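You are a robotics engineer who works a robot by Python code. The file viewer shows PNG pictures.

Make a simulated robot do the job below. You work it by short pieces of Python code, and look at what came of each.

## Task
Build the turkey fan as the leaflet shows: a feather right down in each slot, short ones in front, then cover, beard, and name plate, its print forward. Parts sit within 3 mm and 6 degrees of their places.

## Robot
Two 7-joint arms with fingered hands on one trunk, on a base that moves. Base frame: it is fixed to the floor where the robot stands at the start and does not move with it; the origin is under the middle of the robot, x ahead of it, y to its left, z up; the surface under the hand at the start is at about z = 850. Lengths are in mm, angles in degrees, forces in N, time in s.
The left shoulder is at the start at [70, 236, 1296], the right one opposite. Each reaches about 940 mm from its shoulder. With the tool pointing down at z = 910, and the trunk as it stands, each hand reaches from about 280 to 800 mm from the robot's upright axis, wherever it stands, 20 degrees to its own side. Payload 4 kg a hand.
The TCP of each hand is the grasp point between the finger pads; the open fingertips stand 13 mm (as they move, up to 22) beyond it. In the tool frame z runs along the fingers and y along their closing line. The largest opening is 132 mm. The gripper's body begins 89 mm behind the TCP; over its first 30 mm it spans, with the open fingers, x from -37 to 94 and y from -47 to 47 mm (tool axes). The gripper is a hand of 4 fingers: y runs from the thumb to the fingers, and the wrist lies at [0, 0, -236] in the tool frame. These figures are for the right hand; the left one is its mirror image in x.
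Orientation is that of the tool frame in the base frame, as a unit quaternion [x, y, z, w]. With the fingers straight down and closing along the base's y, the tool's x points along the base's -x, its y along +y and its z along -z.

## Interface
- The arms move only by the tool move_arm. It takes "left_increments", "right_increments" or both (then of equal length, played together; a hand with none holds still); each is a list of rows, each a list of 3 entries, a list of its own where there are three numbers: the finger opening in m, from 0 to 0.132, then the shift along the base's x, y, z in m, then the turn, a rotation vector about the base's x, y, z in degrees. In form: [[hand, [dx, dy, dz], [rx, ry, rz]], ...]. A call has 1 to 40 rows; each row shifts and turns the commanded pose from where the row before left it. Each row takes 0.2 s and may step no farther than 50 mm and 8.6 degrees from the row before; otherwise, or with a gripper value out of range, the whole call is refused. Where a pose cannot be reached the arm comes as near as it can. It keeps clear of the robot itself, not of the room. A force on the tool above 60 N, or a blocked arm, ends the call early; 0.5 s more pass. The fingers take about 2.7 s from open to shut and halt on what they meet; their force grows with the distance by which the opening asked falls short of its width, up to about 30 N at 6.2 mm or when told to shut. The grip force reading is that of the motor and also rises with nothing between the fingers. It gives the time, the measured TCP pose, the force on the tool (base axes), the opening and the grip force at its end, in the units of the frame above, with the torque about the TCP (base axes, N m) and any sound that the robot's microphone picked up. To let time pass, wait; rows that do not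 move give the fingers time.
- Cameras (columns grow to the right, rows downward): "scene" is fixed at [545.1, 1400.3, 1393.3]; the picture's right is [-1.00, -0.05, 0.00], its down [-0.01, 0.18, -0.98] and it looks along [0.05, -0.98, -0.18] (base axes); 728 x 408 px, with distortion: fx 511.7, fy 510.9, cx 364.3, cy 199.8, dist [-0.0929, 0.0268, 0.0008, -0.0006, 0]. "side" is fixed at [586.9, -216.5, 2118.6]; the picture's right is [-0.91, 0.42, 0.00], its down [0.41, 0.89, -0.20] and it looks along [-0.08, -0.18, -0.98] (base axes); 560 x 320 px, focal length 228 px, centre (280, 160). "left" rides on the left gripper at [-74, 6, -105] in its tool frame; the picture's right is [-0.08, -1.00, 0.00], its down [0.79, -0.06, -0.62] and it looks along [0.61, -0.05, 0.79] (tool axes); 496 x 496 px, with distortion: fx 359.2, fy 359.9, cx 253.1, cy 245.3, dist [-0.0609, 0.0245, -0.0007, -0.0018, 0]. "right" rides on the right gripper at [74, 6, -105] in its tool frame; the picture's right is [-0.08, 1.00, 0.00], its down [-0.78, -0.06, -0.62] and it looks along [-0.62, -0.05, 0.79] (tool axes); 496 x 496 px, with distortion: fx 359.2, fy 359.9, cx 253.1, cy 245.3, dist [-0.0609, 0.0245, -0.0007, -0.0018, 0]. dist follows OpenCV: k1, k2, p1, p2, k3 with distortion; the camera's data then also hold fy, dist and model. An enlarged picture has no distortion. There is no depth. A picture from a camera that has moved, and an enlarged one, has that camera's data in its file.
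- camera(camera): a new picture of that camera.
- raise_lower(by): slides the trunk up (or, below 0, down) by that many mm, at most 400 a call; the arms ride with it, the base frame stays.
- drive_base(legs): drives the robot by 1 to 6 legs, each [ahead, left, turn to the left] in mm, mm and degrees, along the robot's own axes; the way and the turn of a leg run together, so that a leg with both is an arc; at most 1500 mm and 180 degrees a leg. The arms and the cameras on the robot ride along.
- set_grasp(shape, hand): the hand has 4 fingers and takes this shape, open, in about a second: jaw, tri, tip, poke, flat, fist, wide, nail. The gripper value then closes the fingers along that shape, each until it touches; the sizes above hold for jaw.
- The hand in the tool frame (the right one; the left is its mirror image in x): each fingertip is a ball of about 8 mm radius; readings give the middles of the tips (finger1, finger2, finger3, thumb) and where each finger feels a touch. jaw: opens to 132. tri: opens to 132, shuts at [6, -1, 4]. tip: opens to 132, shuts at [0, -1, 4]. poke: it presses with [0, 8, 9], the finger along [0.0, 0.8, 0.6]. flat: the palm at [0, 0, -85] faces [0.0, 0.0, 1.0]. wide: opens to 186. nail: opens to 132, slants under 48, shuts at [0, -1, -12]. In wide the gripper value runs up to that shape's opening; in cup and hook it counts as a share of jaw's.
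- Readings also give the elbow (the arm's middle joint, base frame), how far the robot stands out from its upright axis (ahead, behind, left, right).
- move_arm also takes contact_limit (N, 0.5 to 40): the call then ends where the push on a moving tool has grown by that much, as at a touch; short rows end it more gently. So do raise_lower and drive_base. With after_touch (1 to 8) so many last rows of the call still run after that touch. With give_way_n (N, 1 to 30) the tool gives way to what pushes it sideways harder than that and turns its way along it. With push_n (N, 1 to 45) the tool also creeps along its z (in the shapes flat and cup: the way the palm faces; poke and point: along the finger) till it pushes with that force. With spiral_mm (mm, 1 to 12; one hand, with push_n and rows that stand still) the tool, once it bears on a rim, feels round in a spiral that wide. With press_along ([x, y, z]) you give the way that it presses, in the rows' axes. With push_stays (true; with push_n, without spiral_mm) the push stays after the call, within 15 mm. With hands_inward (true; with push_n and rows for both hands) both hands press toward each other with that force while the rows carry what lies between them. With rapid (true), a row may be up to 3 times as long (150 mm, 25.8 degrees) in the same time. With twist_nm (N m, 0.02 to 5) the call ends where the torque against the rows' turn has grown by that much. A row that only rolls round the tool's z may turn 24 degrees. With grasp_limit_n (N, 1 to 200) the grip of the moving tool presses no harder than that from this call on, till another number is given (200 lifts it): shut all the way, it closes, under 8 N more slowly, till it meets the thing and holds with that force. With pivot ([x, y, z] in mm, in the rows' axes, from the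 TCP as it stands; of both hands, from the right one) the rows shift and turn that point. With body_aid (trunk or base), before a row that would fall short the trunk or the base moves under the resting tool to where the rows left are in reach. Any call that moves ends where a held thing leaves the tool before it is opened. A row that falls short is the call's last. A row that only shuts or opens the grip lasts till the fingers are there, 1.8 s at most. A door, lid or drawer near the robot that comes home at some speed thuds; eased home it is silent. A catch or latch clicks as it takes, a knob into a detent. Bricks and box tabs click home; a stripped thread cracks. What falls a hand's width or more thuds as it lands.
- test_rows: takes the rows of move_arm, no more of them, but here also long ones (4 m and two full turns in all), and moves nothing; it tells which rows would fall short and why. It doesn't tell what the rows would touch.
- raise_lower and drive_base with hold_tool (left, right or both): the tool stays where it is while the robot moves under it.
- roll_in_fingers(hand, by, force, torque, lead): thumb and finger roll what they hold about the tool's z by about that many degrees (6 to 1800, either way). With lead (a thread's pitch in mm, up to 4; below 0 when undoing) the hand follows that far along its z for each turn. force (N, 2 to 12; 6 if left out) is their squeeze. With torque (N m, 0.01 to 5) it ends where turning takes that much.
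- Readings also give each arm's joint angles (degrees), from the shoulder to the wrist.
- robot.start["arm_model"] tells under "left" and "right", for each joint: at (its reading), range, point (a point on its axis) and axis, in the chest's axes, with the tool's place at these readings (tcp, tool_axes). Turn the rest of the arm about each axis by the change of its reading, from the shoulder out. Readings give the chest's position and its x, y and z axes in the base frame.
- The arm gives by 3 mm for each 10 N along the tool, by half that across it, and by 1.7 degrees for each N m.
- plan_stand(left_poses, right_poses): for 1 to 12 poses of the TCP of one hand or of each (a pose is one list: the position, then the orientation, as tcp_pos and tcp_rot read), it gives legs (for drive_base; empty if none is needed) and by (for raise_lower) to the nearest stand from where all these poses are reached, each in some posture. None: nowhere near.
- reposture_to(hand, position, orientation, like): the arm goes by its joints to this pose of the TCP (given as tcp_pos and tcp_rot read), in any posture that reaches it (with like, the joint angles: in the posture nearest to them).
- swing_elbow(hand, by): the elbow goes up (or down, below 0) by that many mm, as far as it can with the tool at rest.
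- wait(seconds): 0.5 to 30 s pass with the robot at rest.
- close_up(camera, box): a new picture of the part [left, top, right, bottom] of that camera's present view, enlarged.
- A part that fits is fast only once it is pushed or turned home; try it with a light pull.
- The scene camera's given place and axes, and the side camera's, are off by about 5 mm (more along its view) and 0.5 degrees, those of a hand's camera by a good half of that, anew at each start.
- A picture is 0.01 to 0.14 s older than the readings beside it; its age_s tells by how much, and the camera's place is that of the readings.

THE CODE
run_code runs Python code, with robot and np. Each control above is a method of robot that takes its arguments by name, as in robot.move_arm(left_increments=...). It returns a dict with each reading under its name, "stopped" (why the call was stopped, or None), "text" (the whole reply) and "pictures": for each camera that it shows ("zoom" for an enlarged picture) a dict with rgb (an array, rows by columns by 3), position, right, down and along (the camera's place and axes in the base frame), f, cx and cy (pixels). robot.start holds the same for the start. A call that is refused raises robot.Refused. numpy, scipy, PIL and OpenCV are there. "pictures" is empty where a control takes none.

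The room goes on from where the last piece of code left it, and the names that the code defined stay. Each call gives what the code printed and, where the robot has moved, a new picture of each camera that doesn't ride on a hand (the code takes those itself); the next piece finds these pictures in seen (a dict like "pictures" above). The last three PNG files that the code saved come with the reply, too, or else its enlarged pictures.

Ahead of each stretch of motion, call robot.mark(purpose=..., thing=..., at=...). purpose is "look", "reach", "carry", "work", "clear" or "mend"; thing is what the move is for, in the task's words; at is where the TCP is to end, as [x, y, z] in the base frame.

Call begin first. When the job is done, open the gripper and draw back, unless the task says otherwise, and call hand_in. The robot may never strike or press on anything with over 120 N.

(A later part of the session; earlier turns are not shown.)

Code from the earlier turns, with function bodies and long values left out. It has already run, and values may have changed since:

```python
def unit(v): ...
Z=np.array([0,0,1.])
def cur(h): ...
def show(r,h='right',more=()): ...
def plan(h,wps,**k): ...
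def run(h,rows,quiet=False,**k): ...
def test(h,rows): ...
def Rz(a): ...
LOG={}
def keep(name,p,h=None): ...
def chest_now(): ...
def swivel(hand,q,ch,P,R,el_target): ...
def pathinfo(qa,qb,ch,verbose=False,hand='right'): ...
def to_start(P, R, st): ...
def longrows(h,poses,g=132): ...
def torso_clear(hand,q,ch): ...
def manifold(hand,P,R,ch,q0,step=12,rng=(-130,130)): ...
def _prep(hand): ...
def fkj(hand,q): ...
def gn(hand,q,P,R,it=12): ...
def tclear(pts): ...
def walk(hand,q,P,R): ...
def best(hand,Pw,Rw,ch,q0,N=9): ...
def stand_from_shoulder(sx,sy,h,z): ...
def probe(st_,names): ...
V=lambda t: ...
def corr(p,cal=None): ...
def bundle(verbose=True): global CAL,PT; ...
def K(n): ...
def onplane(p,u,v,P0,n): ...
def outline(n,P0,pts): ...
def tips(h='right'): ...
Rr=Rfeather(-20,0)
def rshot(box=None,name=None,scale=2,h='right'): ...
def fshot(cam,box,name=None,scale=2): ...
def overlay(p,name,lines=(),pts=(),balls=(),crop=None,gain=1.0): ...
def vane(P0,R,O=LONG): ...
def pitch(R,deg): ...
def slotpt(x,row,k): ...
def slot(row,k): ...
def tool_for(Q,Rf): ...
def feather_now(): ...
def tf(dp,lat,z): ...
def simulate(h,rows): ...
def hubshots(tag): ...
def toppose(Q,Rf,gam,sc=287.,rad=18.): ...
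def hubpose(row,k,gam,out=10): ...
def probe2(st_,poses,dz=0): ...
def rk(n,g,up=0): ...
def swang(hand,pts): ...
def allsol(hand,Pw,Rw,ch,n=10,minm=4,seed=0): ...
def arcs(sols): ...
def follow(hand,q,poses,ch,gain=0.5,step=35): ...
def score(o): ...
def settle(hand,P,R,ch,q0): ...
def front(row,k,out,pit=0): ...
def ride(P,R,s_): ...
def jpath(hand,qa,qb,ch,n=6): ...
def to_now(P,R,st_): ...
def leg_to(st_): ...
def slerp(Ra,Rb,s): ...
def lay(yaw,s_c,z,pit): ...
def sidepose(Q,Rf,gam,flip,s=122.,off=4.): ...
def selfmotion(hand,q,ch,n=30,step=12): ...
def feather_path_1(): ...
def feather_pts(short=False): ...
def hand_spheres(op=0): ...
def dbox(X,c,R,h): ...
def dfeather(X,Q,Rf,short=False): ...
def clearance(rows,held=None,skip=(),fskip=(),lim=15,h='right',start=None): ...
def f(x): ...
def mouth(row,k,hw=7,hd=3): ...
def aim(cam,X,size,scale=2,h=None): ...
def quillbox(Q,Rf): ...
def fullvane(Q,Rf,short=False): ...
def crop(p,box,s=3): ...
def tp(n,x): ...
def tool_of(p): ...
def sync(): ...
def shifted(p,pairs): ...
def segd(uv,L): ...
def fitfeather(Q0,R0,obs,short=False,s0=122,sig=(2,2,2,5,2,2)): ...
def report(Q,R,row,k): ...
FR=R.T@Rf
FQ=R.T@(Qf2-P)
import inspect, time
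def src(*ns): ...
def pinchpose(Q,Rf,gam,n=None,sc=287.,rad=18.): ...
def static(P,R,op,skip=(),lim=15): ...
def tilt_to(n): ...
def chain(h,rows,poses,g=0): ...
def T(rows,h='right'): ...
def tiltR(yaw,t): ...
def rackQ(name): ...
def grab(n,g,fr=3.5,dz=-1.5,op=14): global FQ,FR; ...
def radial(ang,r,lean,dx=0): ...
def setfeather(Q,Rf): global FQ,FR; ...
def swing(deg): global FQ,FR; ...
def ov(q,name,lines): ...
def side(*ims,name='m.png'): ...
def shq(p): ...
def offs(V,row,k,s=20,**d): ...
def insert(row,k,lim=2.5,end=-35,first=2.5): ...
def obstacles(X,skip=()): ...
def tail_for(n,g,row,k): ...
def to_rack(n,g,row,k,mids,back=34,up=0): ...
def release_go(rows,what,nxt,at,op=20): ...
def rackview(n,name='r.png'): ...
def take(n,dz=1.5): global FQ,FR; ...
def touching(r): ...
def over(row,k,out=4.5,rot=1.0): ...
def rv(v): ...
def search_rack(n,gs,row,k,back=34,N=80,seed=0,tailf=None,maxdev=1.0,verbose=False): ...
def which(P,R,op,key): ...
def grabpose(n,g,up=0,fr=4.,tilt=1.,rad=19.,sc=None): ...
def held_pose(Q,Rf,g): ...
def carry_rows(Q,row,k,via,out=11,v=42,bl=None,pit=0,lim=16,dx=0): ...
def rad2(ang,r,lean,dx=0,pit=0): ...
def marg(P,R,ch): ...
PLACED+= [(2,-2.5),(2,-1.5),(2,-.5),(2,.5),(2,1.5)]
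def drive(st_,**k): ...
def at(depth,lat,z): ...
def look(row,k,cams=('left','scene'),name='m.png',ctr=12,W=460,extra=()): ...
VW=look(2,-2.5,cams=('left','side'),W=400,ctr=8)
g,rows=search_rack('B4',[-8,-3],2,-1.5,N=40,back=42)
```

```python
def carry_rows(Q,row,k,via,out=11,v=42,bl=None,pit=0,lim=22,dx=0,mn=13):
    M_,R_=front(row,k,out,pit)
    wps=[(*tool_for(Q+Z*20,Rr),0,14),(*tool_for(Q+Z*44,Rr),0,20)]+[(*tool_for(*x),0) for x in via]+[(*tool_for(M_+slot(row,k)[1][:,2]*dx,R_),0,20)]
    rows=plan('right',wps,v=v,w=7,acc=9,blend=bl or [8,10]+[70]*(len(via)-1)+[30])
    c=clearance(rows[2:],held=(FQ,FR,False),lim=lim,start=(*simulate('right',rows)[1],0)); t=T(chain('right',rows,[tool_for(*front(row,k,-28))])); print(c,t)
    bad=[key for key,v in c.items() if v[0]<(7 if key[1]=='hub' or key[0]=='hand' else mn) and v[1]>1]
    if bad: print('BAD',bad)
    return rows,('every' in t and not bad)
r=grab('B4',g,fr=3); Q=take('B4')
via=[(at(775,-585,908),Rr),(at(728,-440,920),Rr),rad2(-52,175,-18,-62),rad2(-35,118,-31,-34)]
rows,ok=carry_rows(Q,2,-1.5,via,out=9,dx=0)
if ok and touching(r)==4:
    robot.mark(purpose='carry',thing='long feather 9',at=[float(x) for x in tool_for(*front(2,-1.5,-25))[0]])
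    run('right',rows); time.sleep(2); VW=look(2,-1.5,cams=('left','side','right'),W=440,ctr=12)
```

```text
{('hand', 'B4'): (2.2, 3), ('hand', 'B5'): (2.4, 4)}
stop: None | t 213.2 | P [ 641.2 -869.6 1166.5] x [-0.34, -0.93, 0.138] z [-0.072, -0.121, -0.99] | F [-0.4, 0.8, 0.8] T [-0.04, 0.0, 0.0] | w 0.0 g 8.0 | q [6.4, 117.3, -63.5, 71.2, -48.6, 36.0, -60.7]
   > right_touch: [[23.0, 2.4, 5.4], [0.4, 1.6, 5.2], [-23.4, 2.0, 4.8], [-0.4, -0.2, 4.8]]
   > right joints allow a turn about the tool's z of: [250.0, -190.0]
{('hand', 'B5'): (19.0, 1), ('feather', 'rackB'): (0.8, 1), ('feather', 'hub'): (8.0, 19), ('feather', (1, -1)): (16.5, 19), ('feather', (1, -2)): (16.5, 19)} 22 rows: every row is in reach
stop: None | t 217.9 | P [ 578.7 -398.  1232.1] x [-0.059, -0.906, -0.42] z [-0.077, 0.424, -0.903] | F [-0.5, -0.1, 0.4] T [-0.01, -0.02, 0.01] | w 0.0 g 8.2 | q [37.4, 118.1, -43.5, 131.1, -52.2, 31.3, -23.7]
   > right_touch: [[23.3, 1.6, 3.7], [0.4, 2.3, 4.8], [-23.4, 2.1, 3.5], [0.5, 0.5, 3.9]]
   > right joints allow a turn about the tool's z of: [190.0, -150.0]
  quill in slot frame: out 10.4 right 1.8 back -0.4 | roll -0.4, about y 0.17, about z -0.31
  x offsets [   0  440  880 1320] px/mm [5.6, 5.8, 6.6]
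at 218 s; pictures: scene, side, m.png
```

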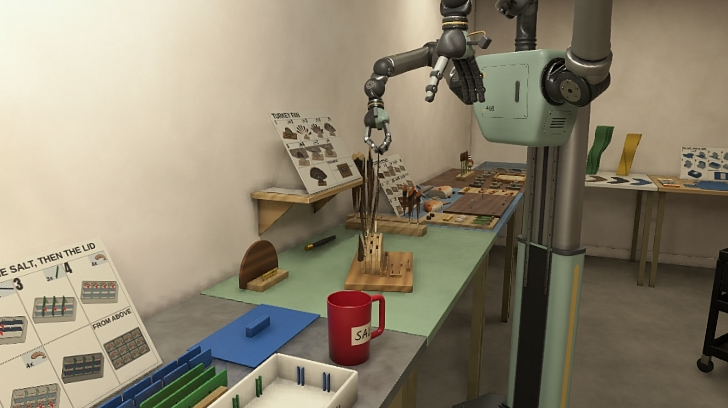

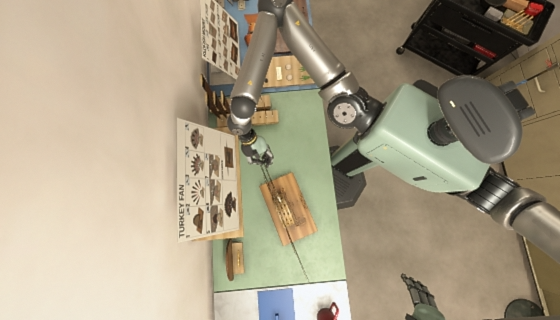

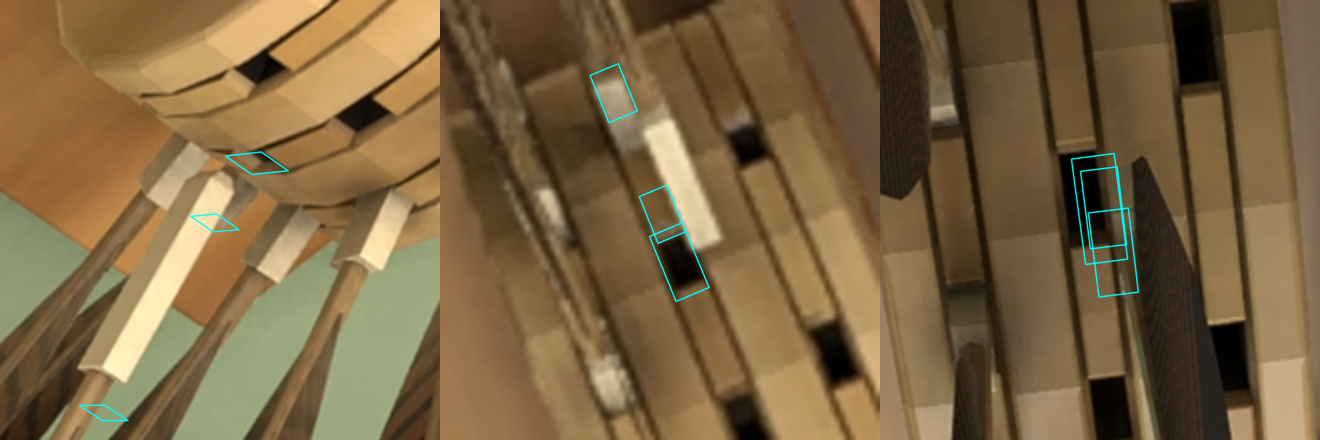

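```python
offs(VW,2,-1.5,s=30,left=(-1,-38),side=(34,7),right=(36,17)); print(FR[:,2].round(3))
over(2,-1.5,4.5); time.sleep(2); VW=look(2,-1.5,cams=('left','side','right'),W=440,ctr=10)
```

```text
offset [-3.9 -2.5 -4.6] res [-0.4  0.7  0.3  1.1  0.2 -0.7]
  quill in slot frame: out 6.5 right -0.8 back -5.0 | roll -0.4, about y -0.72, about z 0.18
[-0.01 -1.   -0.08]
  quill in slot frame: out 2.6 right -1.0 back 0.2 | roll 0.0, about y -0.14, about z 0.18
  x offsets [   0  440  880 1320] px/mm [5.6, 5.8, 6.7]
at 219 s; pictures: scene, side, m.png
```

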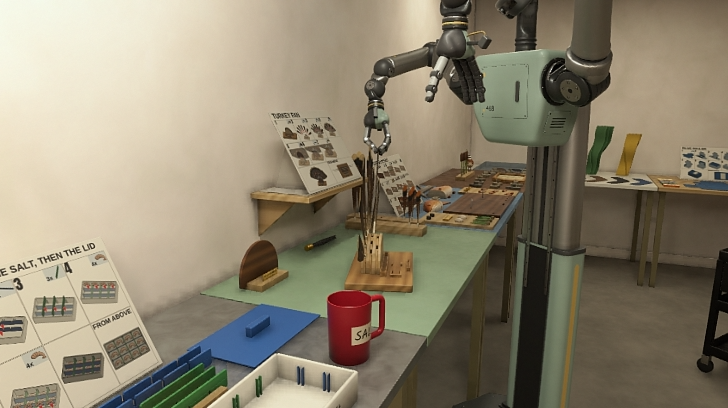

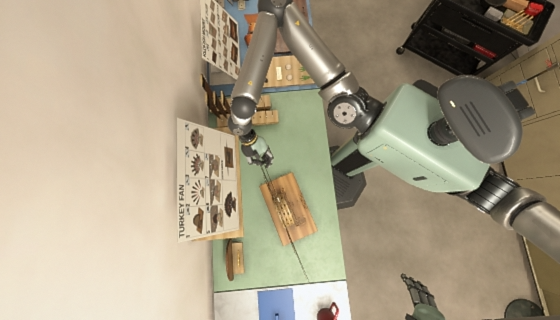

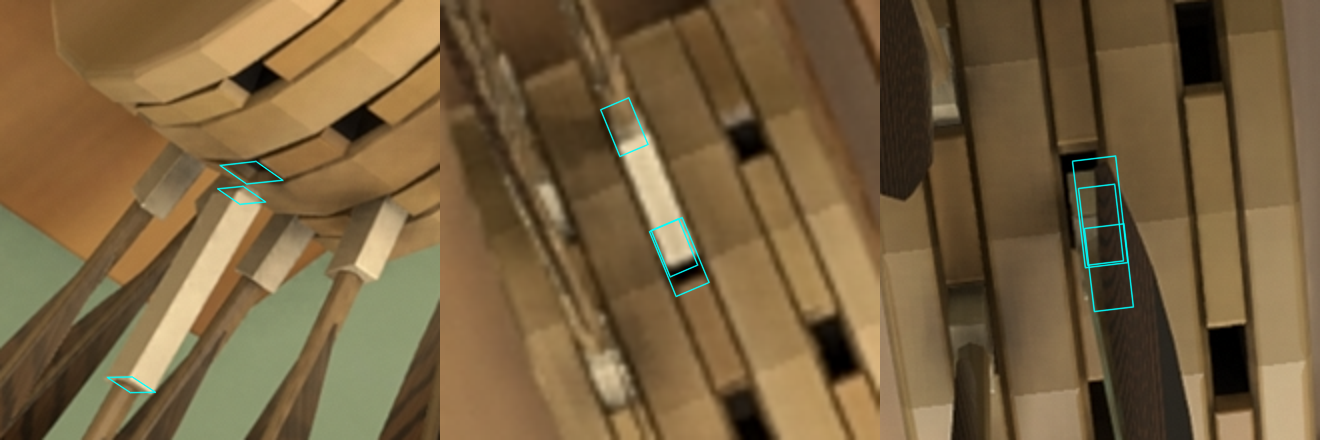

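```python
offs(VW,2,-1.5,s=20,left=(0,0),side=(0,-7),right=(3,-1))
r=insert(2,-1.5,lim=5,end=-32,first=2.5); time.sleep(1.5); VW=look(2,-1.5,cams=('left','side'),W=400,ctr=8)
def depth(row,k): M_,R_=slot(row,k); return -(feather_now()[0]-M_)@R_[:,0]
if depth(2,-1.5)>23.5:
    PLACED.append((2,-1.5))
    g,rows=search_rack('B5',[-5,3,-10],2,-.5,N=45,back=42)
    if rows is not None:
        release_go(rows,'long feather 9','long feather 10',grabpose('B5',g)[0]); time.sleep(1.5); rackview('B5'); print(cur('right')[0]-grabpose('B5',g,up=34)[0])
```

```text
offset [ 0.3  0.3 -0.3] res [-0.5  0.1  0.1  0.6 -0.2 -0.2]
  quill in slot frame: out 2.9 right -0.7 back -0.1 | roll 0.0, about y -0.19, about z 0.11
stop: stopped in row 10 (right hand): the force on the tool changed by as much as was asked; the commanded pose now lies on the row's line, as far along as the tool got | t 221.4 | P [ 581.7 -379.3 1201.9] x [-0.052, -0.907, -0.418] z [-0.067, 0.421, -0.905] | F [-0.1, -1.9, 2.4] T [0.01, -0.01, 0.01] | w 0.0 g 8.1 | q [35.1, 113.5, -44.3, 131.6, -50.9, 25.0, -22.6]
   > right_touch: [[23.9, 1.0, 3.6], [0.2, 1.9, 3.4], [-23.0, 2.1, 4.7], [-0.5, 0.6, 4.6]]
   > right joints allow a turn about the tool's z of: [190.0, -150.0]
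   > stopped in row 10 (right hand): the force on the tool changed by as much as was asked; the commanded pose now lies on the row's line, as far along as the tool got
  quill in slot frame: out -29.1 right -1.0 back -0.1 | roll -0.0, about y -0.17, about z 0.24
  quill in slot frame: out -29.1 right -1.0 back -0.1 | roll -0.0, about y -0.17, about z 0.24
  x offsets [  0 400 800] px/mm [5.6, 5.8]
found -5 [ 0. -0. -0.] [-0.  0.  0.] 0.53 21 rows: every row is in reach {('hand', (2, -1.5)): (7.2, 2)} {'B5': 2.2}
stop: None | t 226.4 | P [ 673.7 -880.9 1202.6] x [-0.331, -0.94, 0.086] z [-0.051, -0.073, -0.996] | F [0.2, 0.1, 0.6] T [0.0, 0.02, 0.0] | w 13.7 g 0.0 | q [-4.3, 115.1, -54.2, 56.8, -53.0, 47.1, -68.1]
   > right joints allow a turn about the tool's z of: [260.0, -210.0]
[ 1.   -0.1  -0.39]
at 226 s; pictures: scene, side, m.png, r.png
```

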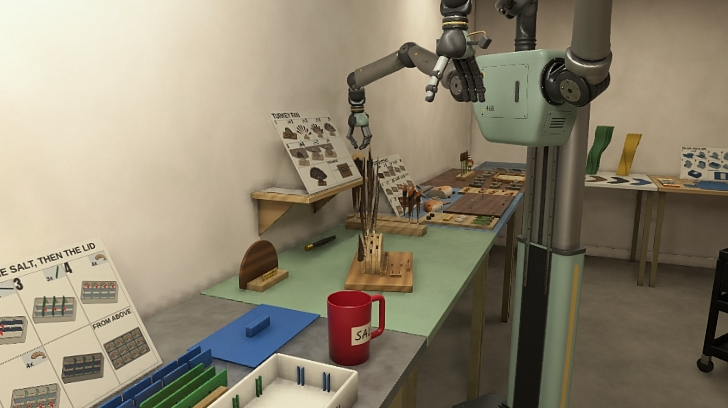

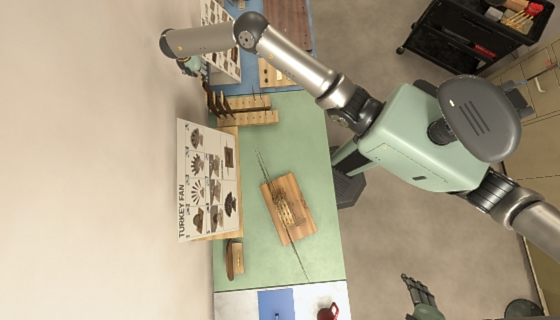

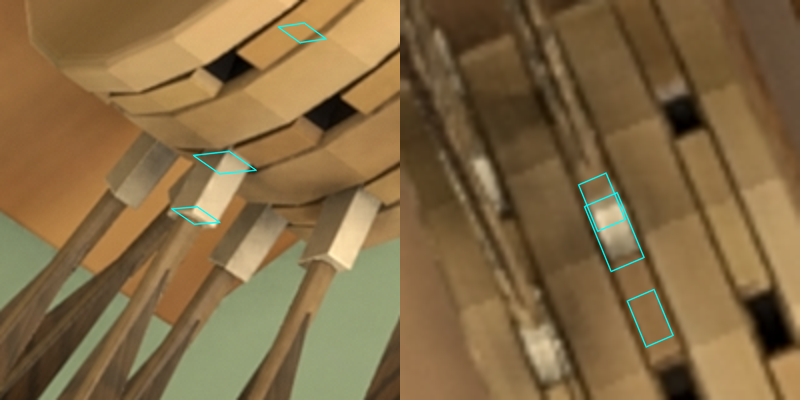

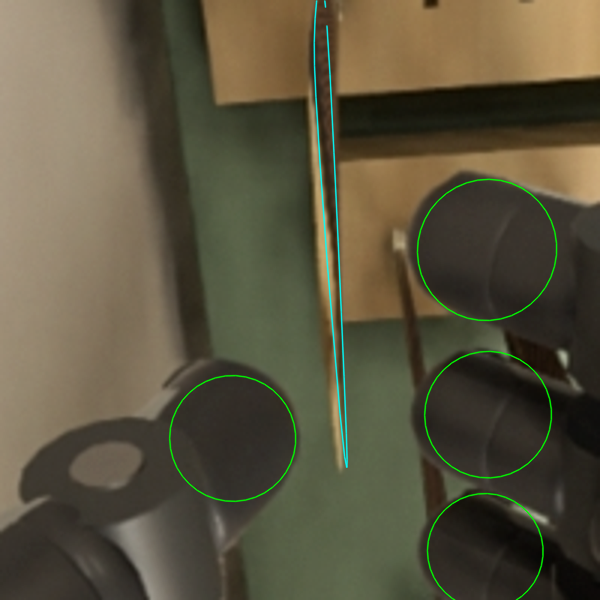

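```python
def carry_rows(Q,row,k,via,out=11,v=42,bl=None,pit=0,lim=22,dx=0,mn=13,pre=True):
    M_,R_=front(row,k,out,pit); P,R=cur('right')
    wps=([(*tool_for(Q+Z*20,Rr),0,14),(*tool_for(Q+Z*44,Rr),0,20)] if pre else [(P+Z*20,R,0,14),(P+Z*44,R,0,20)])+[(*tool_for(*x),0) for x in via]+[(*tool_for(M_+slot(row,k)[1][:,2]*dx,R_),0,20)]
    rows=plan('right',wps,v=v,w=7,acc=9,blend=bl or [8,10]+[70]*(len(via)-1)+[30])
    c=clearance(rows[2:],held=(FQ,FR,False),lim=lim,start=(*simulate('right',rows)[1],0)); t=T(chain('right',rows,[tool_for(*front(row,k,-28))])); print(c,t)
    bad=[key for key,v in c.items() if v[0]<(7 if key[1]=='hub' or key[0]=='hand' else mn) and v[1]>1]
    if bad: print('BAD',bad)
    return rows,('every' in t and not bad)
NEQ=unit(np.array([-0.01,-0.99,-0.085]))
r=grab('B5',g,fr=3); Q=take('B5',dz=-1)
via=[(at(775,-590,908),Rr),(at(728,-440,925),Rr),rad2(-38,170,-6,-64),rad2(-14,118,-10,-34)]
rows,ok=carry_rows(Q,2,-.5,via,out=9,dx=1,pre=False)
if ok and touching(r)==4:
    robot.mark(purpose='carry',thing='long feather 10',at=[float(x) for x in tool_for(*front(2,-.5,-25))[0]])
    run('right',rows); time.sleep(2); VW=look(2,-.5,cams=('left','scene','right'),W=440,ctr=14)
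```

```text
{('hand', 'B5'): (2.2, 3)}
stop: None | t 228.5 | P [ 673.7 -882.7 1166.5] x [-0.344, -0.934, 0.094] z [-0.053, -0.081, -0.995] | F [0.8, -0.3, -1.1] T [0.07, 0.02, -0.01] | w 0.1 g 7.8 | q [-4.6, 111.6, -53.5, 56.5, -51.5, 43.7, -66.1]
   > right_touch: [[22.6, 0.3, 6.5], -, [-23.2, 1.2, 5.7], [0.0, -2.2, 4.0]]
   > right joints allow a turn about the tool's z of: [260.0, -200.0]
{('feather', 'rackB'): (4.3, 1), ('feather', 'hub'): (8.0, 22), ('feather', (1, 0)): (15.5, 22), ('feather', (1, -1)): (15.5, 22)} 25 rows: every row is in reach
stop: None | t 234.0 | P [ 586.1 -257.3 1290.7] x [-0.053, -0.994, -0.095] z [-0.078, 0.099, -0.992] | F [0.5, -0.9, 0.0] T [0.0, 0.02, 0.01] | w 0.1 g 8.1 | q [-18.3, 134.0, 25.2, 127.6, -54.7, 35.5, 10.6]
   > right_touch: [[22.9, -1.2, 4.5], [-0.2, 0.9, 4.7], [-23.5, 0.8, 4.5], [0.4, -1.8, 4.1]]
   > right joints allow a turn about the tool's z of: [160.0, -180.0]
  quill in slot frame: out 10.0 right -3.6 back -0.2 | roll 0.0, about y 0.10, about z 0.01
  x offsets [   0  440  878 1318] px/mm [5.8, 5.6, 6.6]
at 234 s; pictures: scene, side, m.png
```

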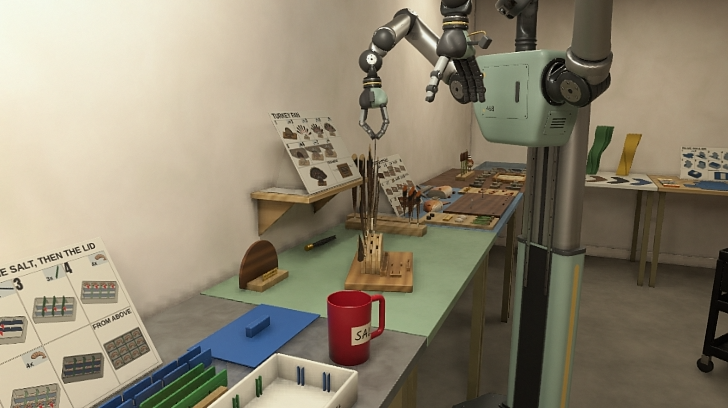

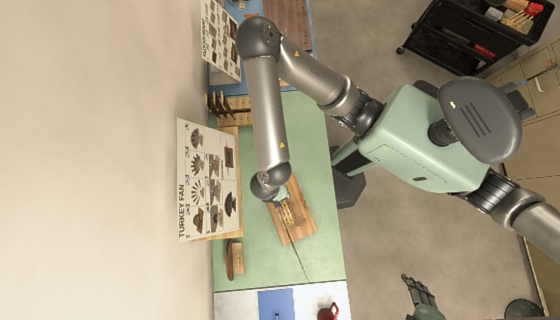

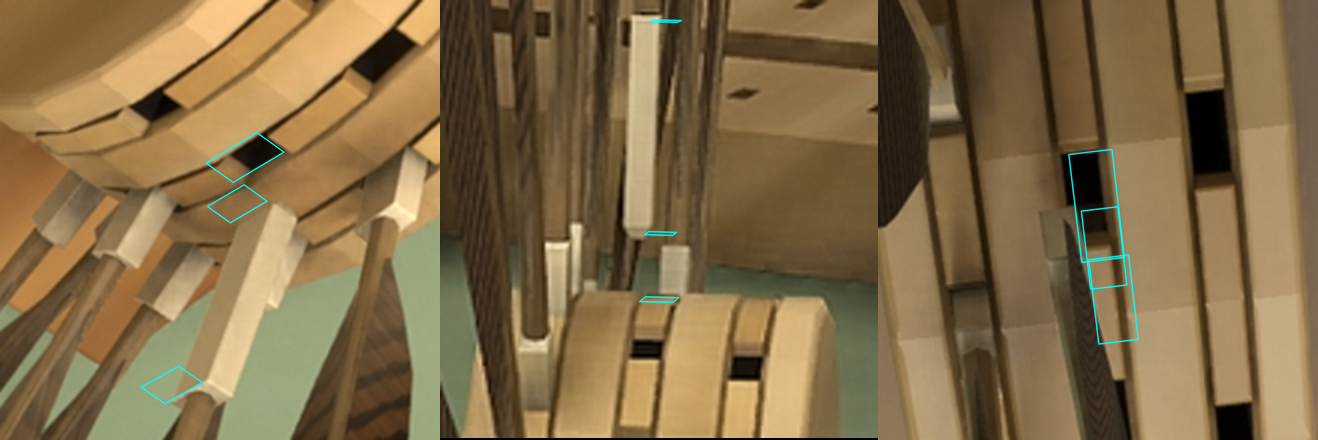

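```python
offs(VW,2,-.5,s=30,left=(29,16),scene=(-20,-5),right=(-31,11)); print(FR[:,2].round(3))
over(2,-.5,4.5); time.sleep(2); VW=look(2,-.5,cams=('left','scene','right'),W=440,ctr=12)
```

```text
offset [ 0.6 -1.1  4.2] res [-1.  -0.2 -0.7  0.2 -0.1  0.4]
  quill in slot frame: out 10.7 right -4.7 back 4.0 | roll 0.0, about y 0.92, about z 0.23
[-0.01 -0.99 -0.1 ]
  quill in slot frame: out 3.8 right 1.4 back 2.9 | roll -0.1, about y 0.34, about z 0.17
  x offsets [   0  440  878 1318] px/mm [5.8, 5.6, 6.7]
at 235 s; pictures: scene, side, m.png
```

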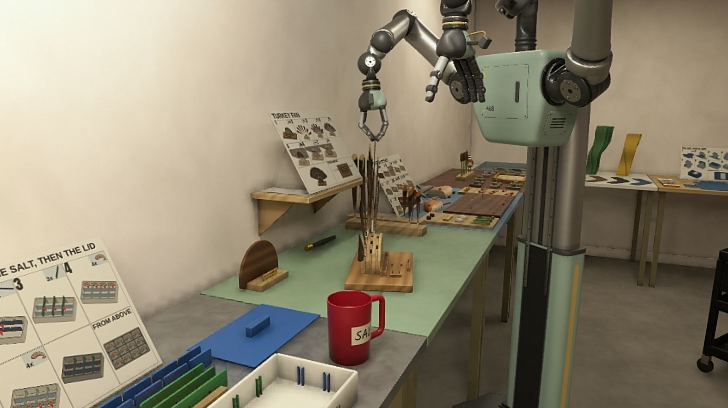

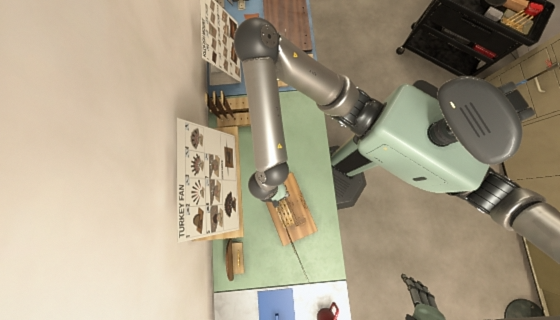

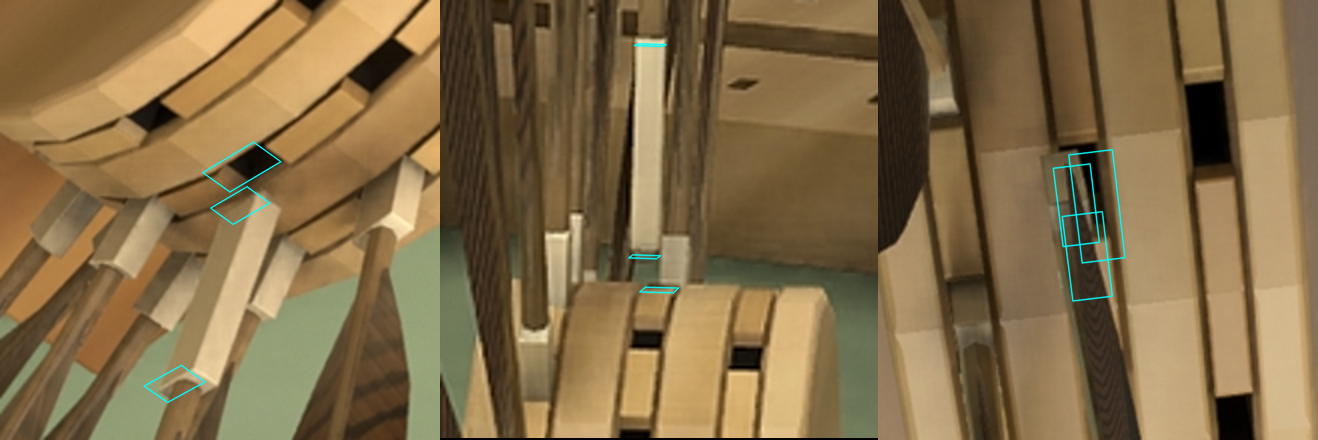

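```python
offs(VW,2,-.5,s=20,left=(13,1),scene=(1,-5),right=(-1,6))
Q,Rf=feather_now(); setfeather(Q-Rf[:,2]*0.6,Rf)
r=insert(2,-.5,lim=5,end=-33,first=3); time.sleep(1.5); VW=look(2,-.5,cams=('left','scene'),W=400,ctr=8)
if depth(2,-.5)>23.5:
    PLACED.append((2,-.5))
    g,rows=search_rack('A4',[33,25,15],2,.5,N=45,back=42)
```

```text
offset [ 0.4 -1.2  0.5] res [-1.2  0.  -0.7  0.5 -0.2  0.6]
  quill in slot frame: out 4.2 right 0.3 back 3.3 | roll -0.1, about y 0.43, about z 0.39
stop: stopped in row 10 (right hand): the force on the tool changed by as much as was asked; the commanded pose now lies on the row's line, as far along as the tool got | t 238.1 | P [ 584.8 -254.6 1251.8] x [-0.057, -0.994, -0.094] z [-0.088, 0.098, -0.991] | F [0.5, 0.5, 1.6] T [0.0, 0.0, 0.0] | w 0.1 g 8.1 | q [-23.7, 133.7, 24.4, 128.5, -51.6, 30.1, 11.5]
   > right_touch: [[23.3, -1.1, 5.1], [0.6, -0.4, 3.3], [-23.4, 1.2, 4.1], [-1.1, -2.9, 4.0]]
   > right joints allow a turn about the tool's z of: [160.0, -180.0]
   > stopped in row 10 (right hand): the force on the tool changed by as much as was asked; the commanded pose now lies on the row's line, as far along as the tool got
  quill in slot frame: out -26.4 right 0.3 back -0.2 | roll -0.1, about y 0.40, about z 0.35
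  quill in slot frame: out -26.4 right 0.3 back -0.2 | roll -0.1, about y 0.40, about z 0.35
  x offsets [  0 400 796] px/mm [5.8, 5.6]
found 33 [ 0. -0. -0.] [-0.  0.  0.] 0.53 22 rows: every row is in reach {('hand', (2, -0.5)): (7.3, 1), ('hand', 'A4'): (10.5, 16)} {'A4': 2.2, 'A5': 1.9}
at 238 s; pictures: scene, side, m.png
```

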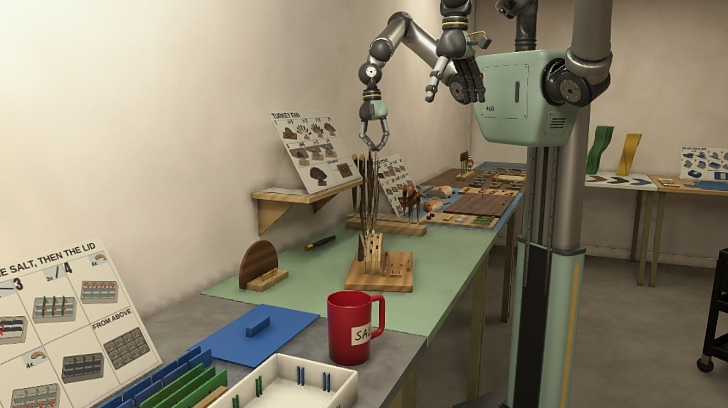

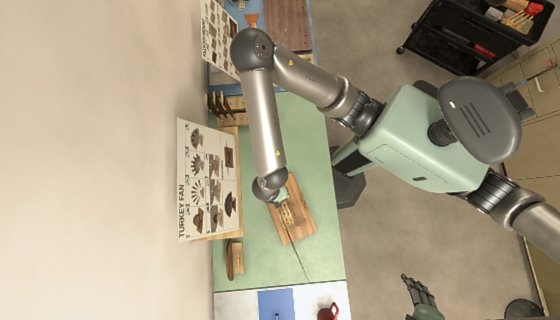

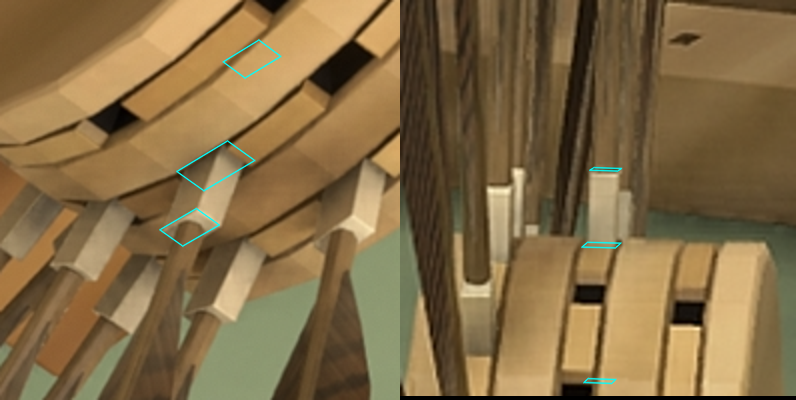

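```python
release_go(rows,'long feather 10','long feather 11',grabpose('A4',g)[0]); time.sleep(1.5); rackview('A4'); print(cur('right')[0]-grabpose('A4',g,up=34)[0])
```

```text
stop: None | t 243.2 | P [ 614.9 -772.2 1196.2] x [-0.291, -0.785, -0.547] z [0.162, 0.523, -0.837] | F [0.9, 0.4, -0.1] T [-0.01, -0.01, 0.0] | w 15.0 g 0.0 | q [41.5, 121.1, -87.0, 73.1, -41.8, 65.2, -65.2]
   > right joints allow a turn about the tool's z of: [260.0, -190.0]
[ 1.59 -0.46 -1.15]
at 243 s; pictures: scene, side, r.png
```

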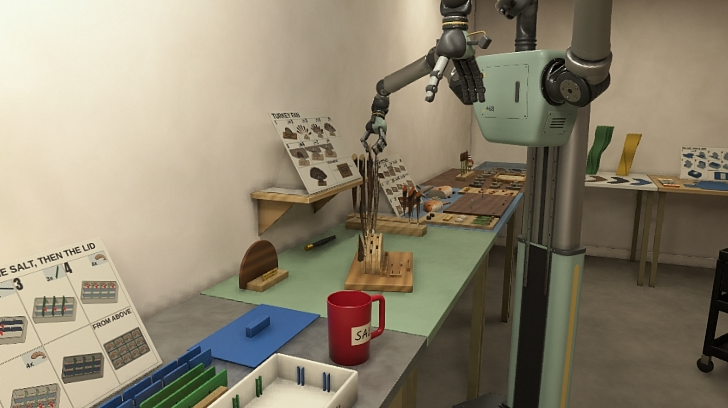

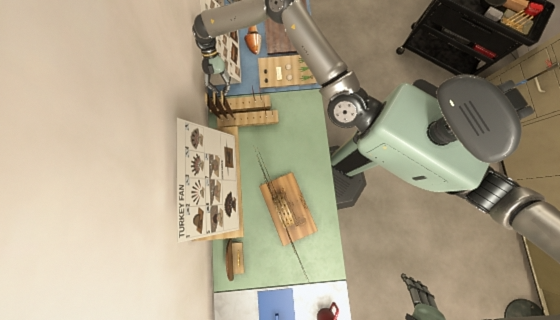

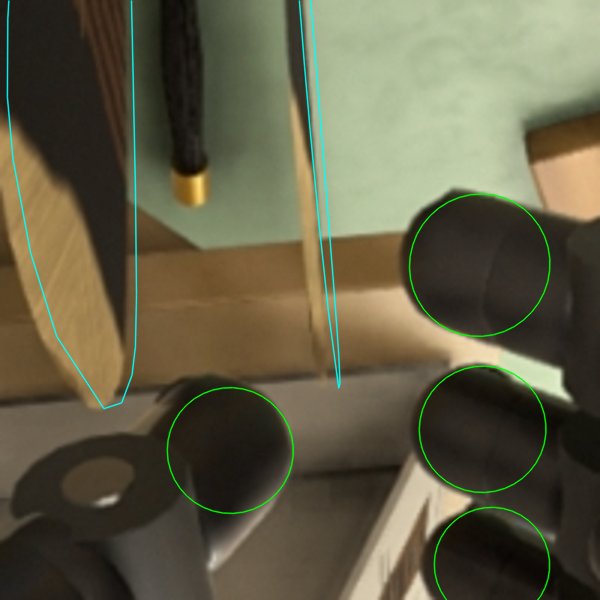

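```python
LOG['B1']=rshot(); LOG['B1z']=rshot([130,0,330,200],None,2)
NEQ=unit(np.array([-0.01,-0.99,-0.11]))
r=grab('A4',g,fr=2); Q=take('A4',dz=0.5)
via=[(at(760,-495,910),Rr),(at(700,-370,925),Rr),rad2(-25,160,6,-66),rad2(8,116,11,-34)]
rows,ok=carry_rows(Q,2,.5,via,out=9,dx=1)
if ok and touching(r)==4:
    robot.mark(purpose='carry',thing='long feather 11',at=[float(x) for x in tool_for(*front(2,.5,-25))[0]])
    run('right',rows); time.sleep(2); VW=look(2,.5,cams=('left','scene'),W=520,ctr=20)
```

```text
{('hand', 'A4'): (3.2, 2), ('hand', 'A5'): (1.2, 4)}
stop: None | t 245.5 | P [ 616.9 -772.6 1162.5] x [-0.288, -0.788, -0.543] z [0.166, 0.518, -0.839] | F [-0.5, -0.2, 0.1] T [0.0, 0.04, 0.03] | w 0.1 g 8.9 | q [45.9, 118.7, -92.0, 72.8, -39.3, 62.1, -64.9]
   > right_touch: [[22.8, 1.4, 4.9], [-0.2, 0.3, 5.3], [-22.8, 0.0, 5.8], [0.9, -0.3, 4.1]]
   > right joints allow a turn about the tool's z of: [260.0, -190.0]
{('hand', 'A5'): (14.6, 1), ('feather', 'rackA'): (-4.1, 1), ('feather', 'hub'): (8.0, 22), ('feather', (1, 1)): (15.5, 22), ('feather', (1, 0)): (15.5, 22)} 25 rows: every row is in reach
stop: None | t 251.1 | P [ 593.2 -117.7 1286.6] x [-0.047, -0.926, -0.374] z [-0.093, 0.377, -0.922] | F [-0.2, -1.0, 0.4] T [0.0, -0.02, 0.01] | w 0.1 g 7.9 | q [-32.4, 136.9, 35.1, 121.7, -36.0, 28.1, 20.8]
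   > right_touch: [[23.2, 1.6, 4.5], [0.0, 0.7, 3.8], [-23.0, -0.3, 4.7], [0.5, -0.4, 3.5]]
   > right joints allow a turn about the tool's z of: [150.0, -190.0]
  quill in slot frame: out 8.5 right -1.1 back 1.7 | roll 0.3, about y 0.12, about z 0.14
  x offsets [   0  520 1040] px/mm [6.0, 7.6]
at 251 s; pictures: scene, side, m.png
```

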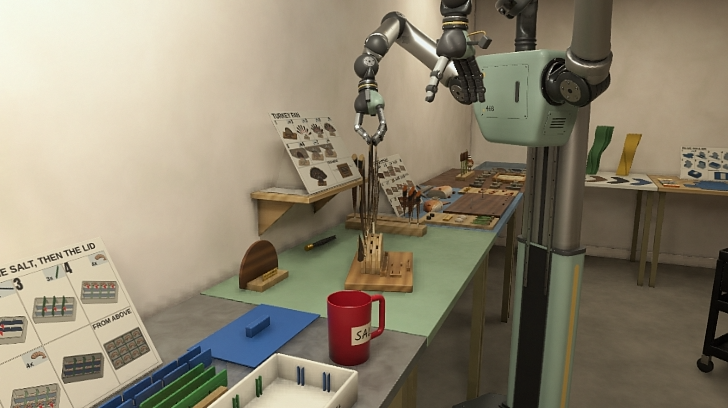

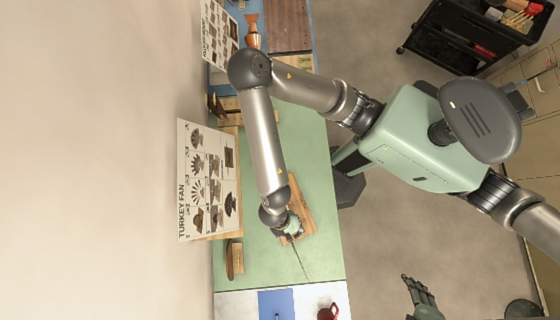

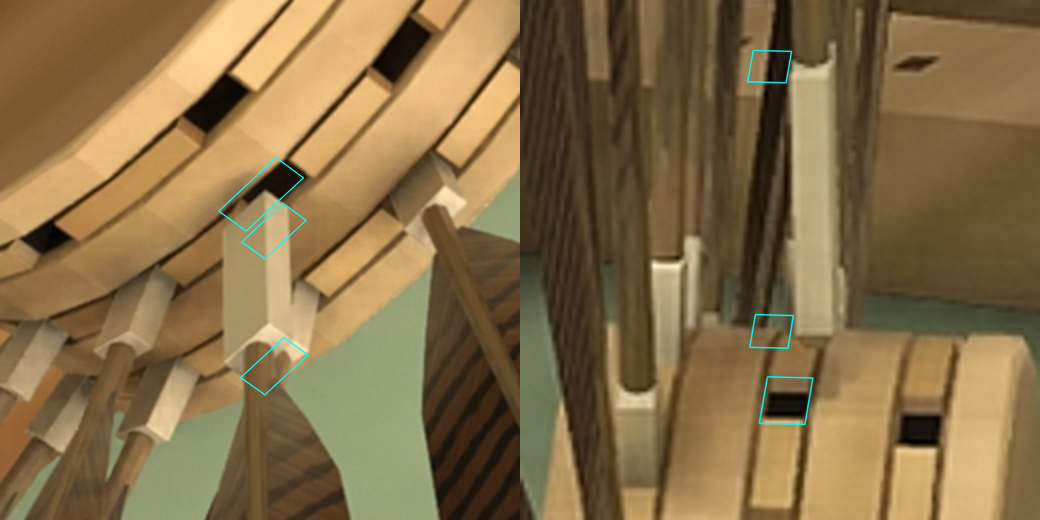

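```python
offs(VW,2,.5,s=35,left=(-15,-15),scene=(42,-5)); print(FR[:,2].round(3))
over(2,.5,4); time.sleep(2); VW=look(2,.5,cams=('left','scene'),W=480,ctr=16)
```

```text
offset [ 1.9 -1.8 -5.1] res [-0.3 -0.4 -0.5 -0.2]
  quill in slot frame: out 10.4 right -2.9 back -3.4 | roll 0.3, about y -0.87, about z 0.48
[-0.   -0.99 -0.1 ]
  quill in slot frame: out 4.7 right -1.5 back -0.5 | roll 0.1, about y 0.05, about z 0.11
  x offsets [  0 480 960] px/mm [6.0, 5.7]
at 252 s; pictures: scene, side, m.png
```

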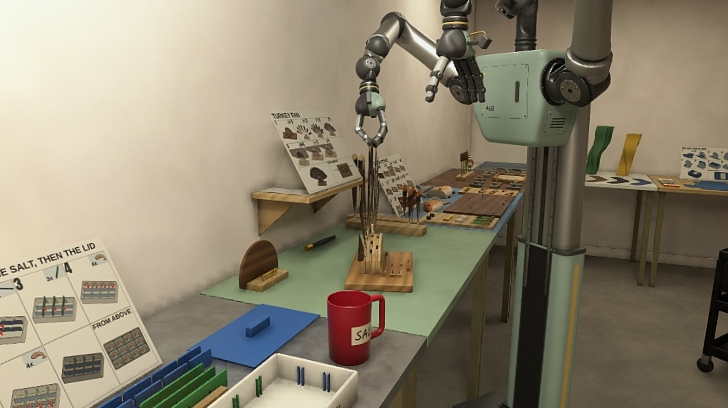

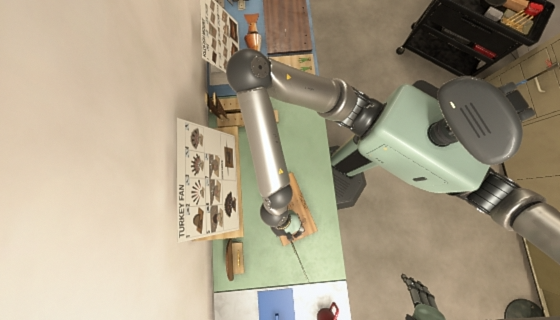

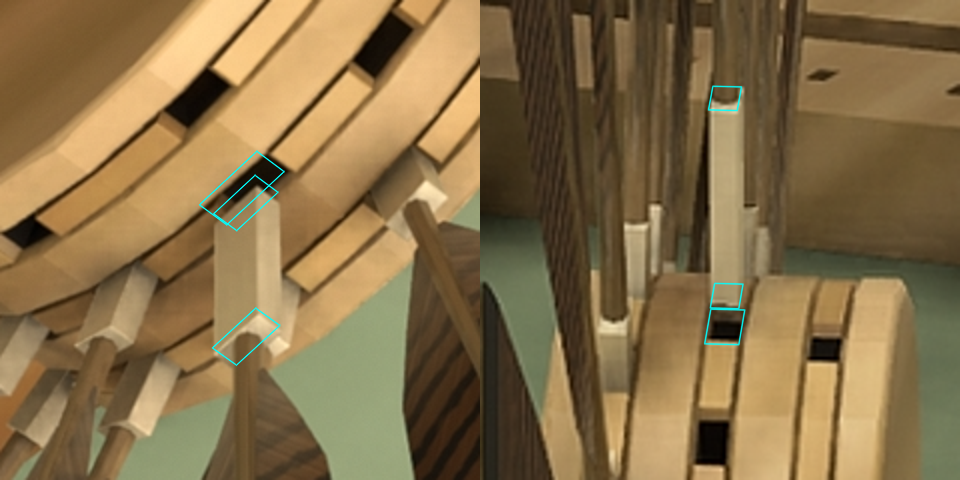

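```python
offs(VW,2,.5,s=30,left=(0,4),scene=(1,0))
r=insert(2,.5,lim=5,end=-33,first=3); time.sleep(1.5); VW=look(2,.5,cams=('left','scene'),W=400,ctr=8)
if depth(2,.5)>23.5:
    PLACED.append((2,.5))
    def tail_for(n,g,row,k):
        Pg,Rg=grabpose(n,g,up=-1.5,fr=3); a=k*22; out=[(Pg,Rg),(Pg+Z*42,Rg),held_pose(at(760,-495,910),Rr,g),held_pose(at(700,-370,925),Rr,g)]
        return out+[held_pose(*rad2(a-36,150,a*.7,-66),g),held_pose(*front(row,k,14),g),held_pose(*front(row,k,-28),g)]
    g,rows=search_rack('A5',[37,33],2,1.5,N=30,back=42,verbose=True)
```

```text
offset [-0.   0.4  0.2] res [-0.2 -0.3 -0.3 -0.2]
  quill in slot frame: out 4.7 right -1.1 back -0.4 | roll 0.1, about y 0.08, about z 0.02
stop: stopped in row 4 (right hand): the force on the tool changed by as much as was asked; the commanded pose now lies on the row's line, as far along as the tool got | t 253.0 | P [ 593.6 -120.5 1276.6] x [-0.04, -0.927, -0.372] z [-0.08, 0.374, -0.924] | F [-0.2, 0.5, 0.7] T [0.02, -0.01, 0.0] | w 0.1 g 8.3 | q [-33.2, 136.6, 35.2, 122.7, -36.6, 26.0, 20.3]
   > right_touch: [[22.8, -0.1, 4.0], [0.6, 1.9, 4.5], [-22.6, 0.9, 5.3], [0.3, -0.8, 4.2]]
   > right joints allow a turn about the tool's z of: [150.0, -190.0]
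   > stopped in row 4 (right hand): the force on the tool changed by as much as was asked; the commanded pose now lies on the row's line, as far along as the tool got
  quill in slot frame: out 0.9 right 0.6 back 3.2 | roll 0.0, about y 0.15, about z 0.04
  quill in slot frame: out 0.9 right 0.6 back 3.2 | roll 0.0, about y 0.15, about z 0.04
  x offsets [  0 400 796] px/mm [6.0, 5.7]
at 253 s; pictures: scene, side, m.png
```

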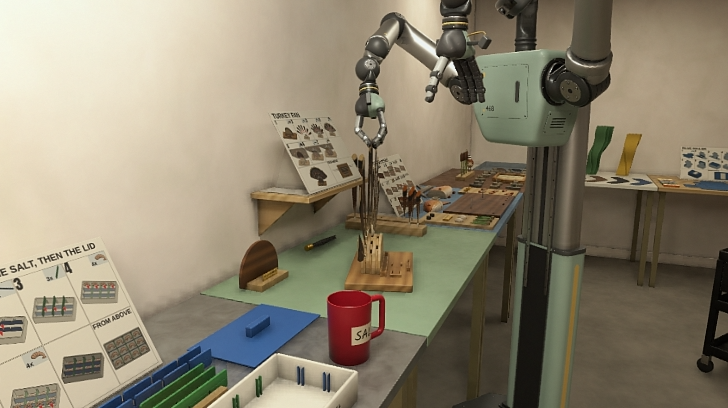

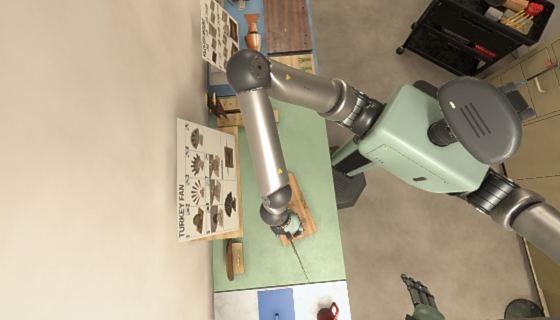

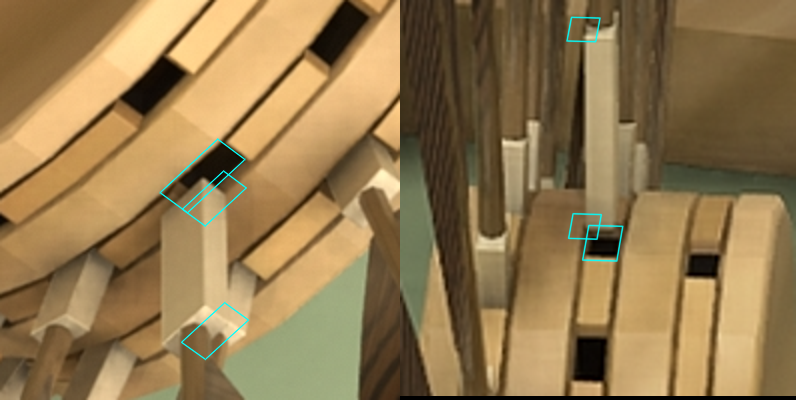

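```python
offs(VW,2,.5,s=30,left=(-19,5),scene=(17,-2))
M_,R_=slot(2,.5); P,R=cur('right')
robot.mark(purpose='mend',thing='long feather 11',at=[float(x) for x in P-R_[:,1]*3.3])
z0=[0,0,0]; f3=lambda v:[float(x) for x in np.array(v)/1000]
rows=[[0,f3(R_@[1.8,-1.0,0]),z0],[0,f3(R_@[0,-2.3,0]),z0]]+[[0,f3(-R_[:,0]*4),z0]]*9
r=run('right',rows,contact_limit=5); time.sleep(1.5); VW=look(2,.5,cams=('left','scene'),W=400,ctr=8)
```

```text
offset [-0.3  2.6 -2.2] res [-0.4 -0.6 -0.6 -0.4]
  quill in slot frame: out 0.5 right 3.2 back 1.0 | roll 0.0, about y -0.27, about z -0.45
stop: stopped in row 11 (right hand): the force on the tool changed by as much as was asked; the commanded pose now lies on the row's line, as far along as the tool got | t 255.8 | P [ 592.2 -124.4 1249.3] x [-0.04, -0.928, -0.369] z [-0.08, 0.372, -0.925] | F [0.0, -0.3, -0.7] T [0.0, -0.01, 0.0] | w 0.1 g 7.9 | q [-38.1, 134.6, 36.9, 123.4, -37.9, 21.7, 18.4]
   > right_touch: [[23.1, -0.4, 3.8], [-0.2, -0.1, 4.2], [-23.4, 0.1, 4.3], [0.0, -2.7, 3.9]]
   > right joints allow a turn about the tool's z of: [160.0, -190.0]
   > stopped in row 11 (right hand): the force on the tool changed by as much as was asked; the commanded pose now lies on the row's line, as far along as the tool got
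  quill in slot frame: out -28.3 right 0.9 back -1.0 | roll 0.0, about y -0.30, about z -0.54
  x offsets [  0 400 796] px/mm [6.0, 5.7]
at 256 s; pictures: scene, side, m.png
```

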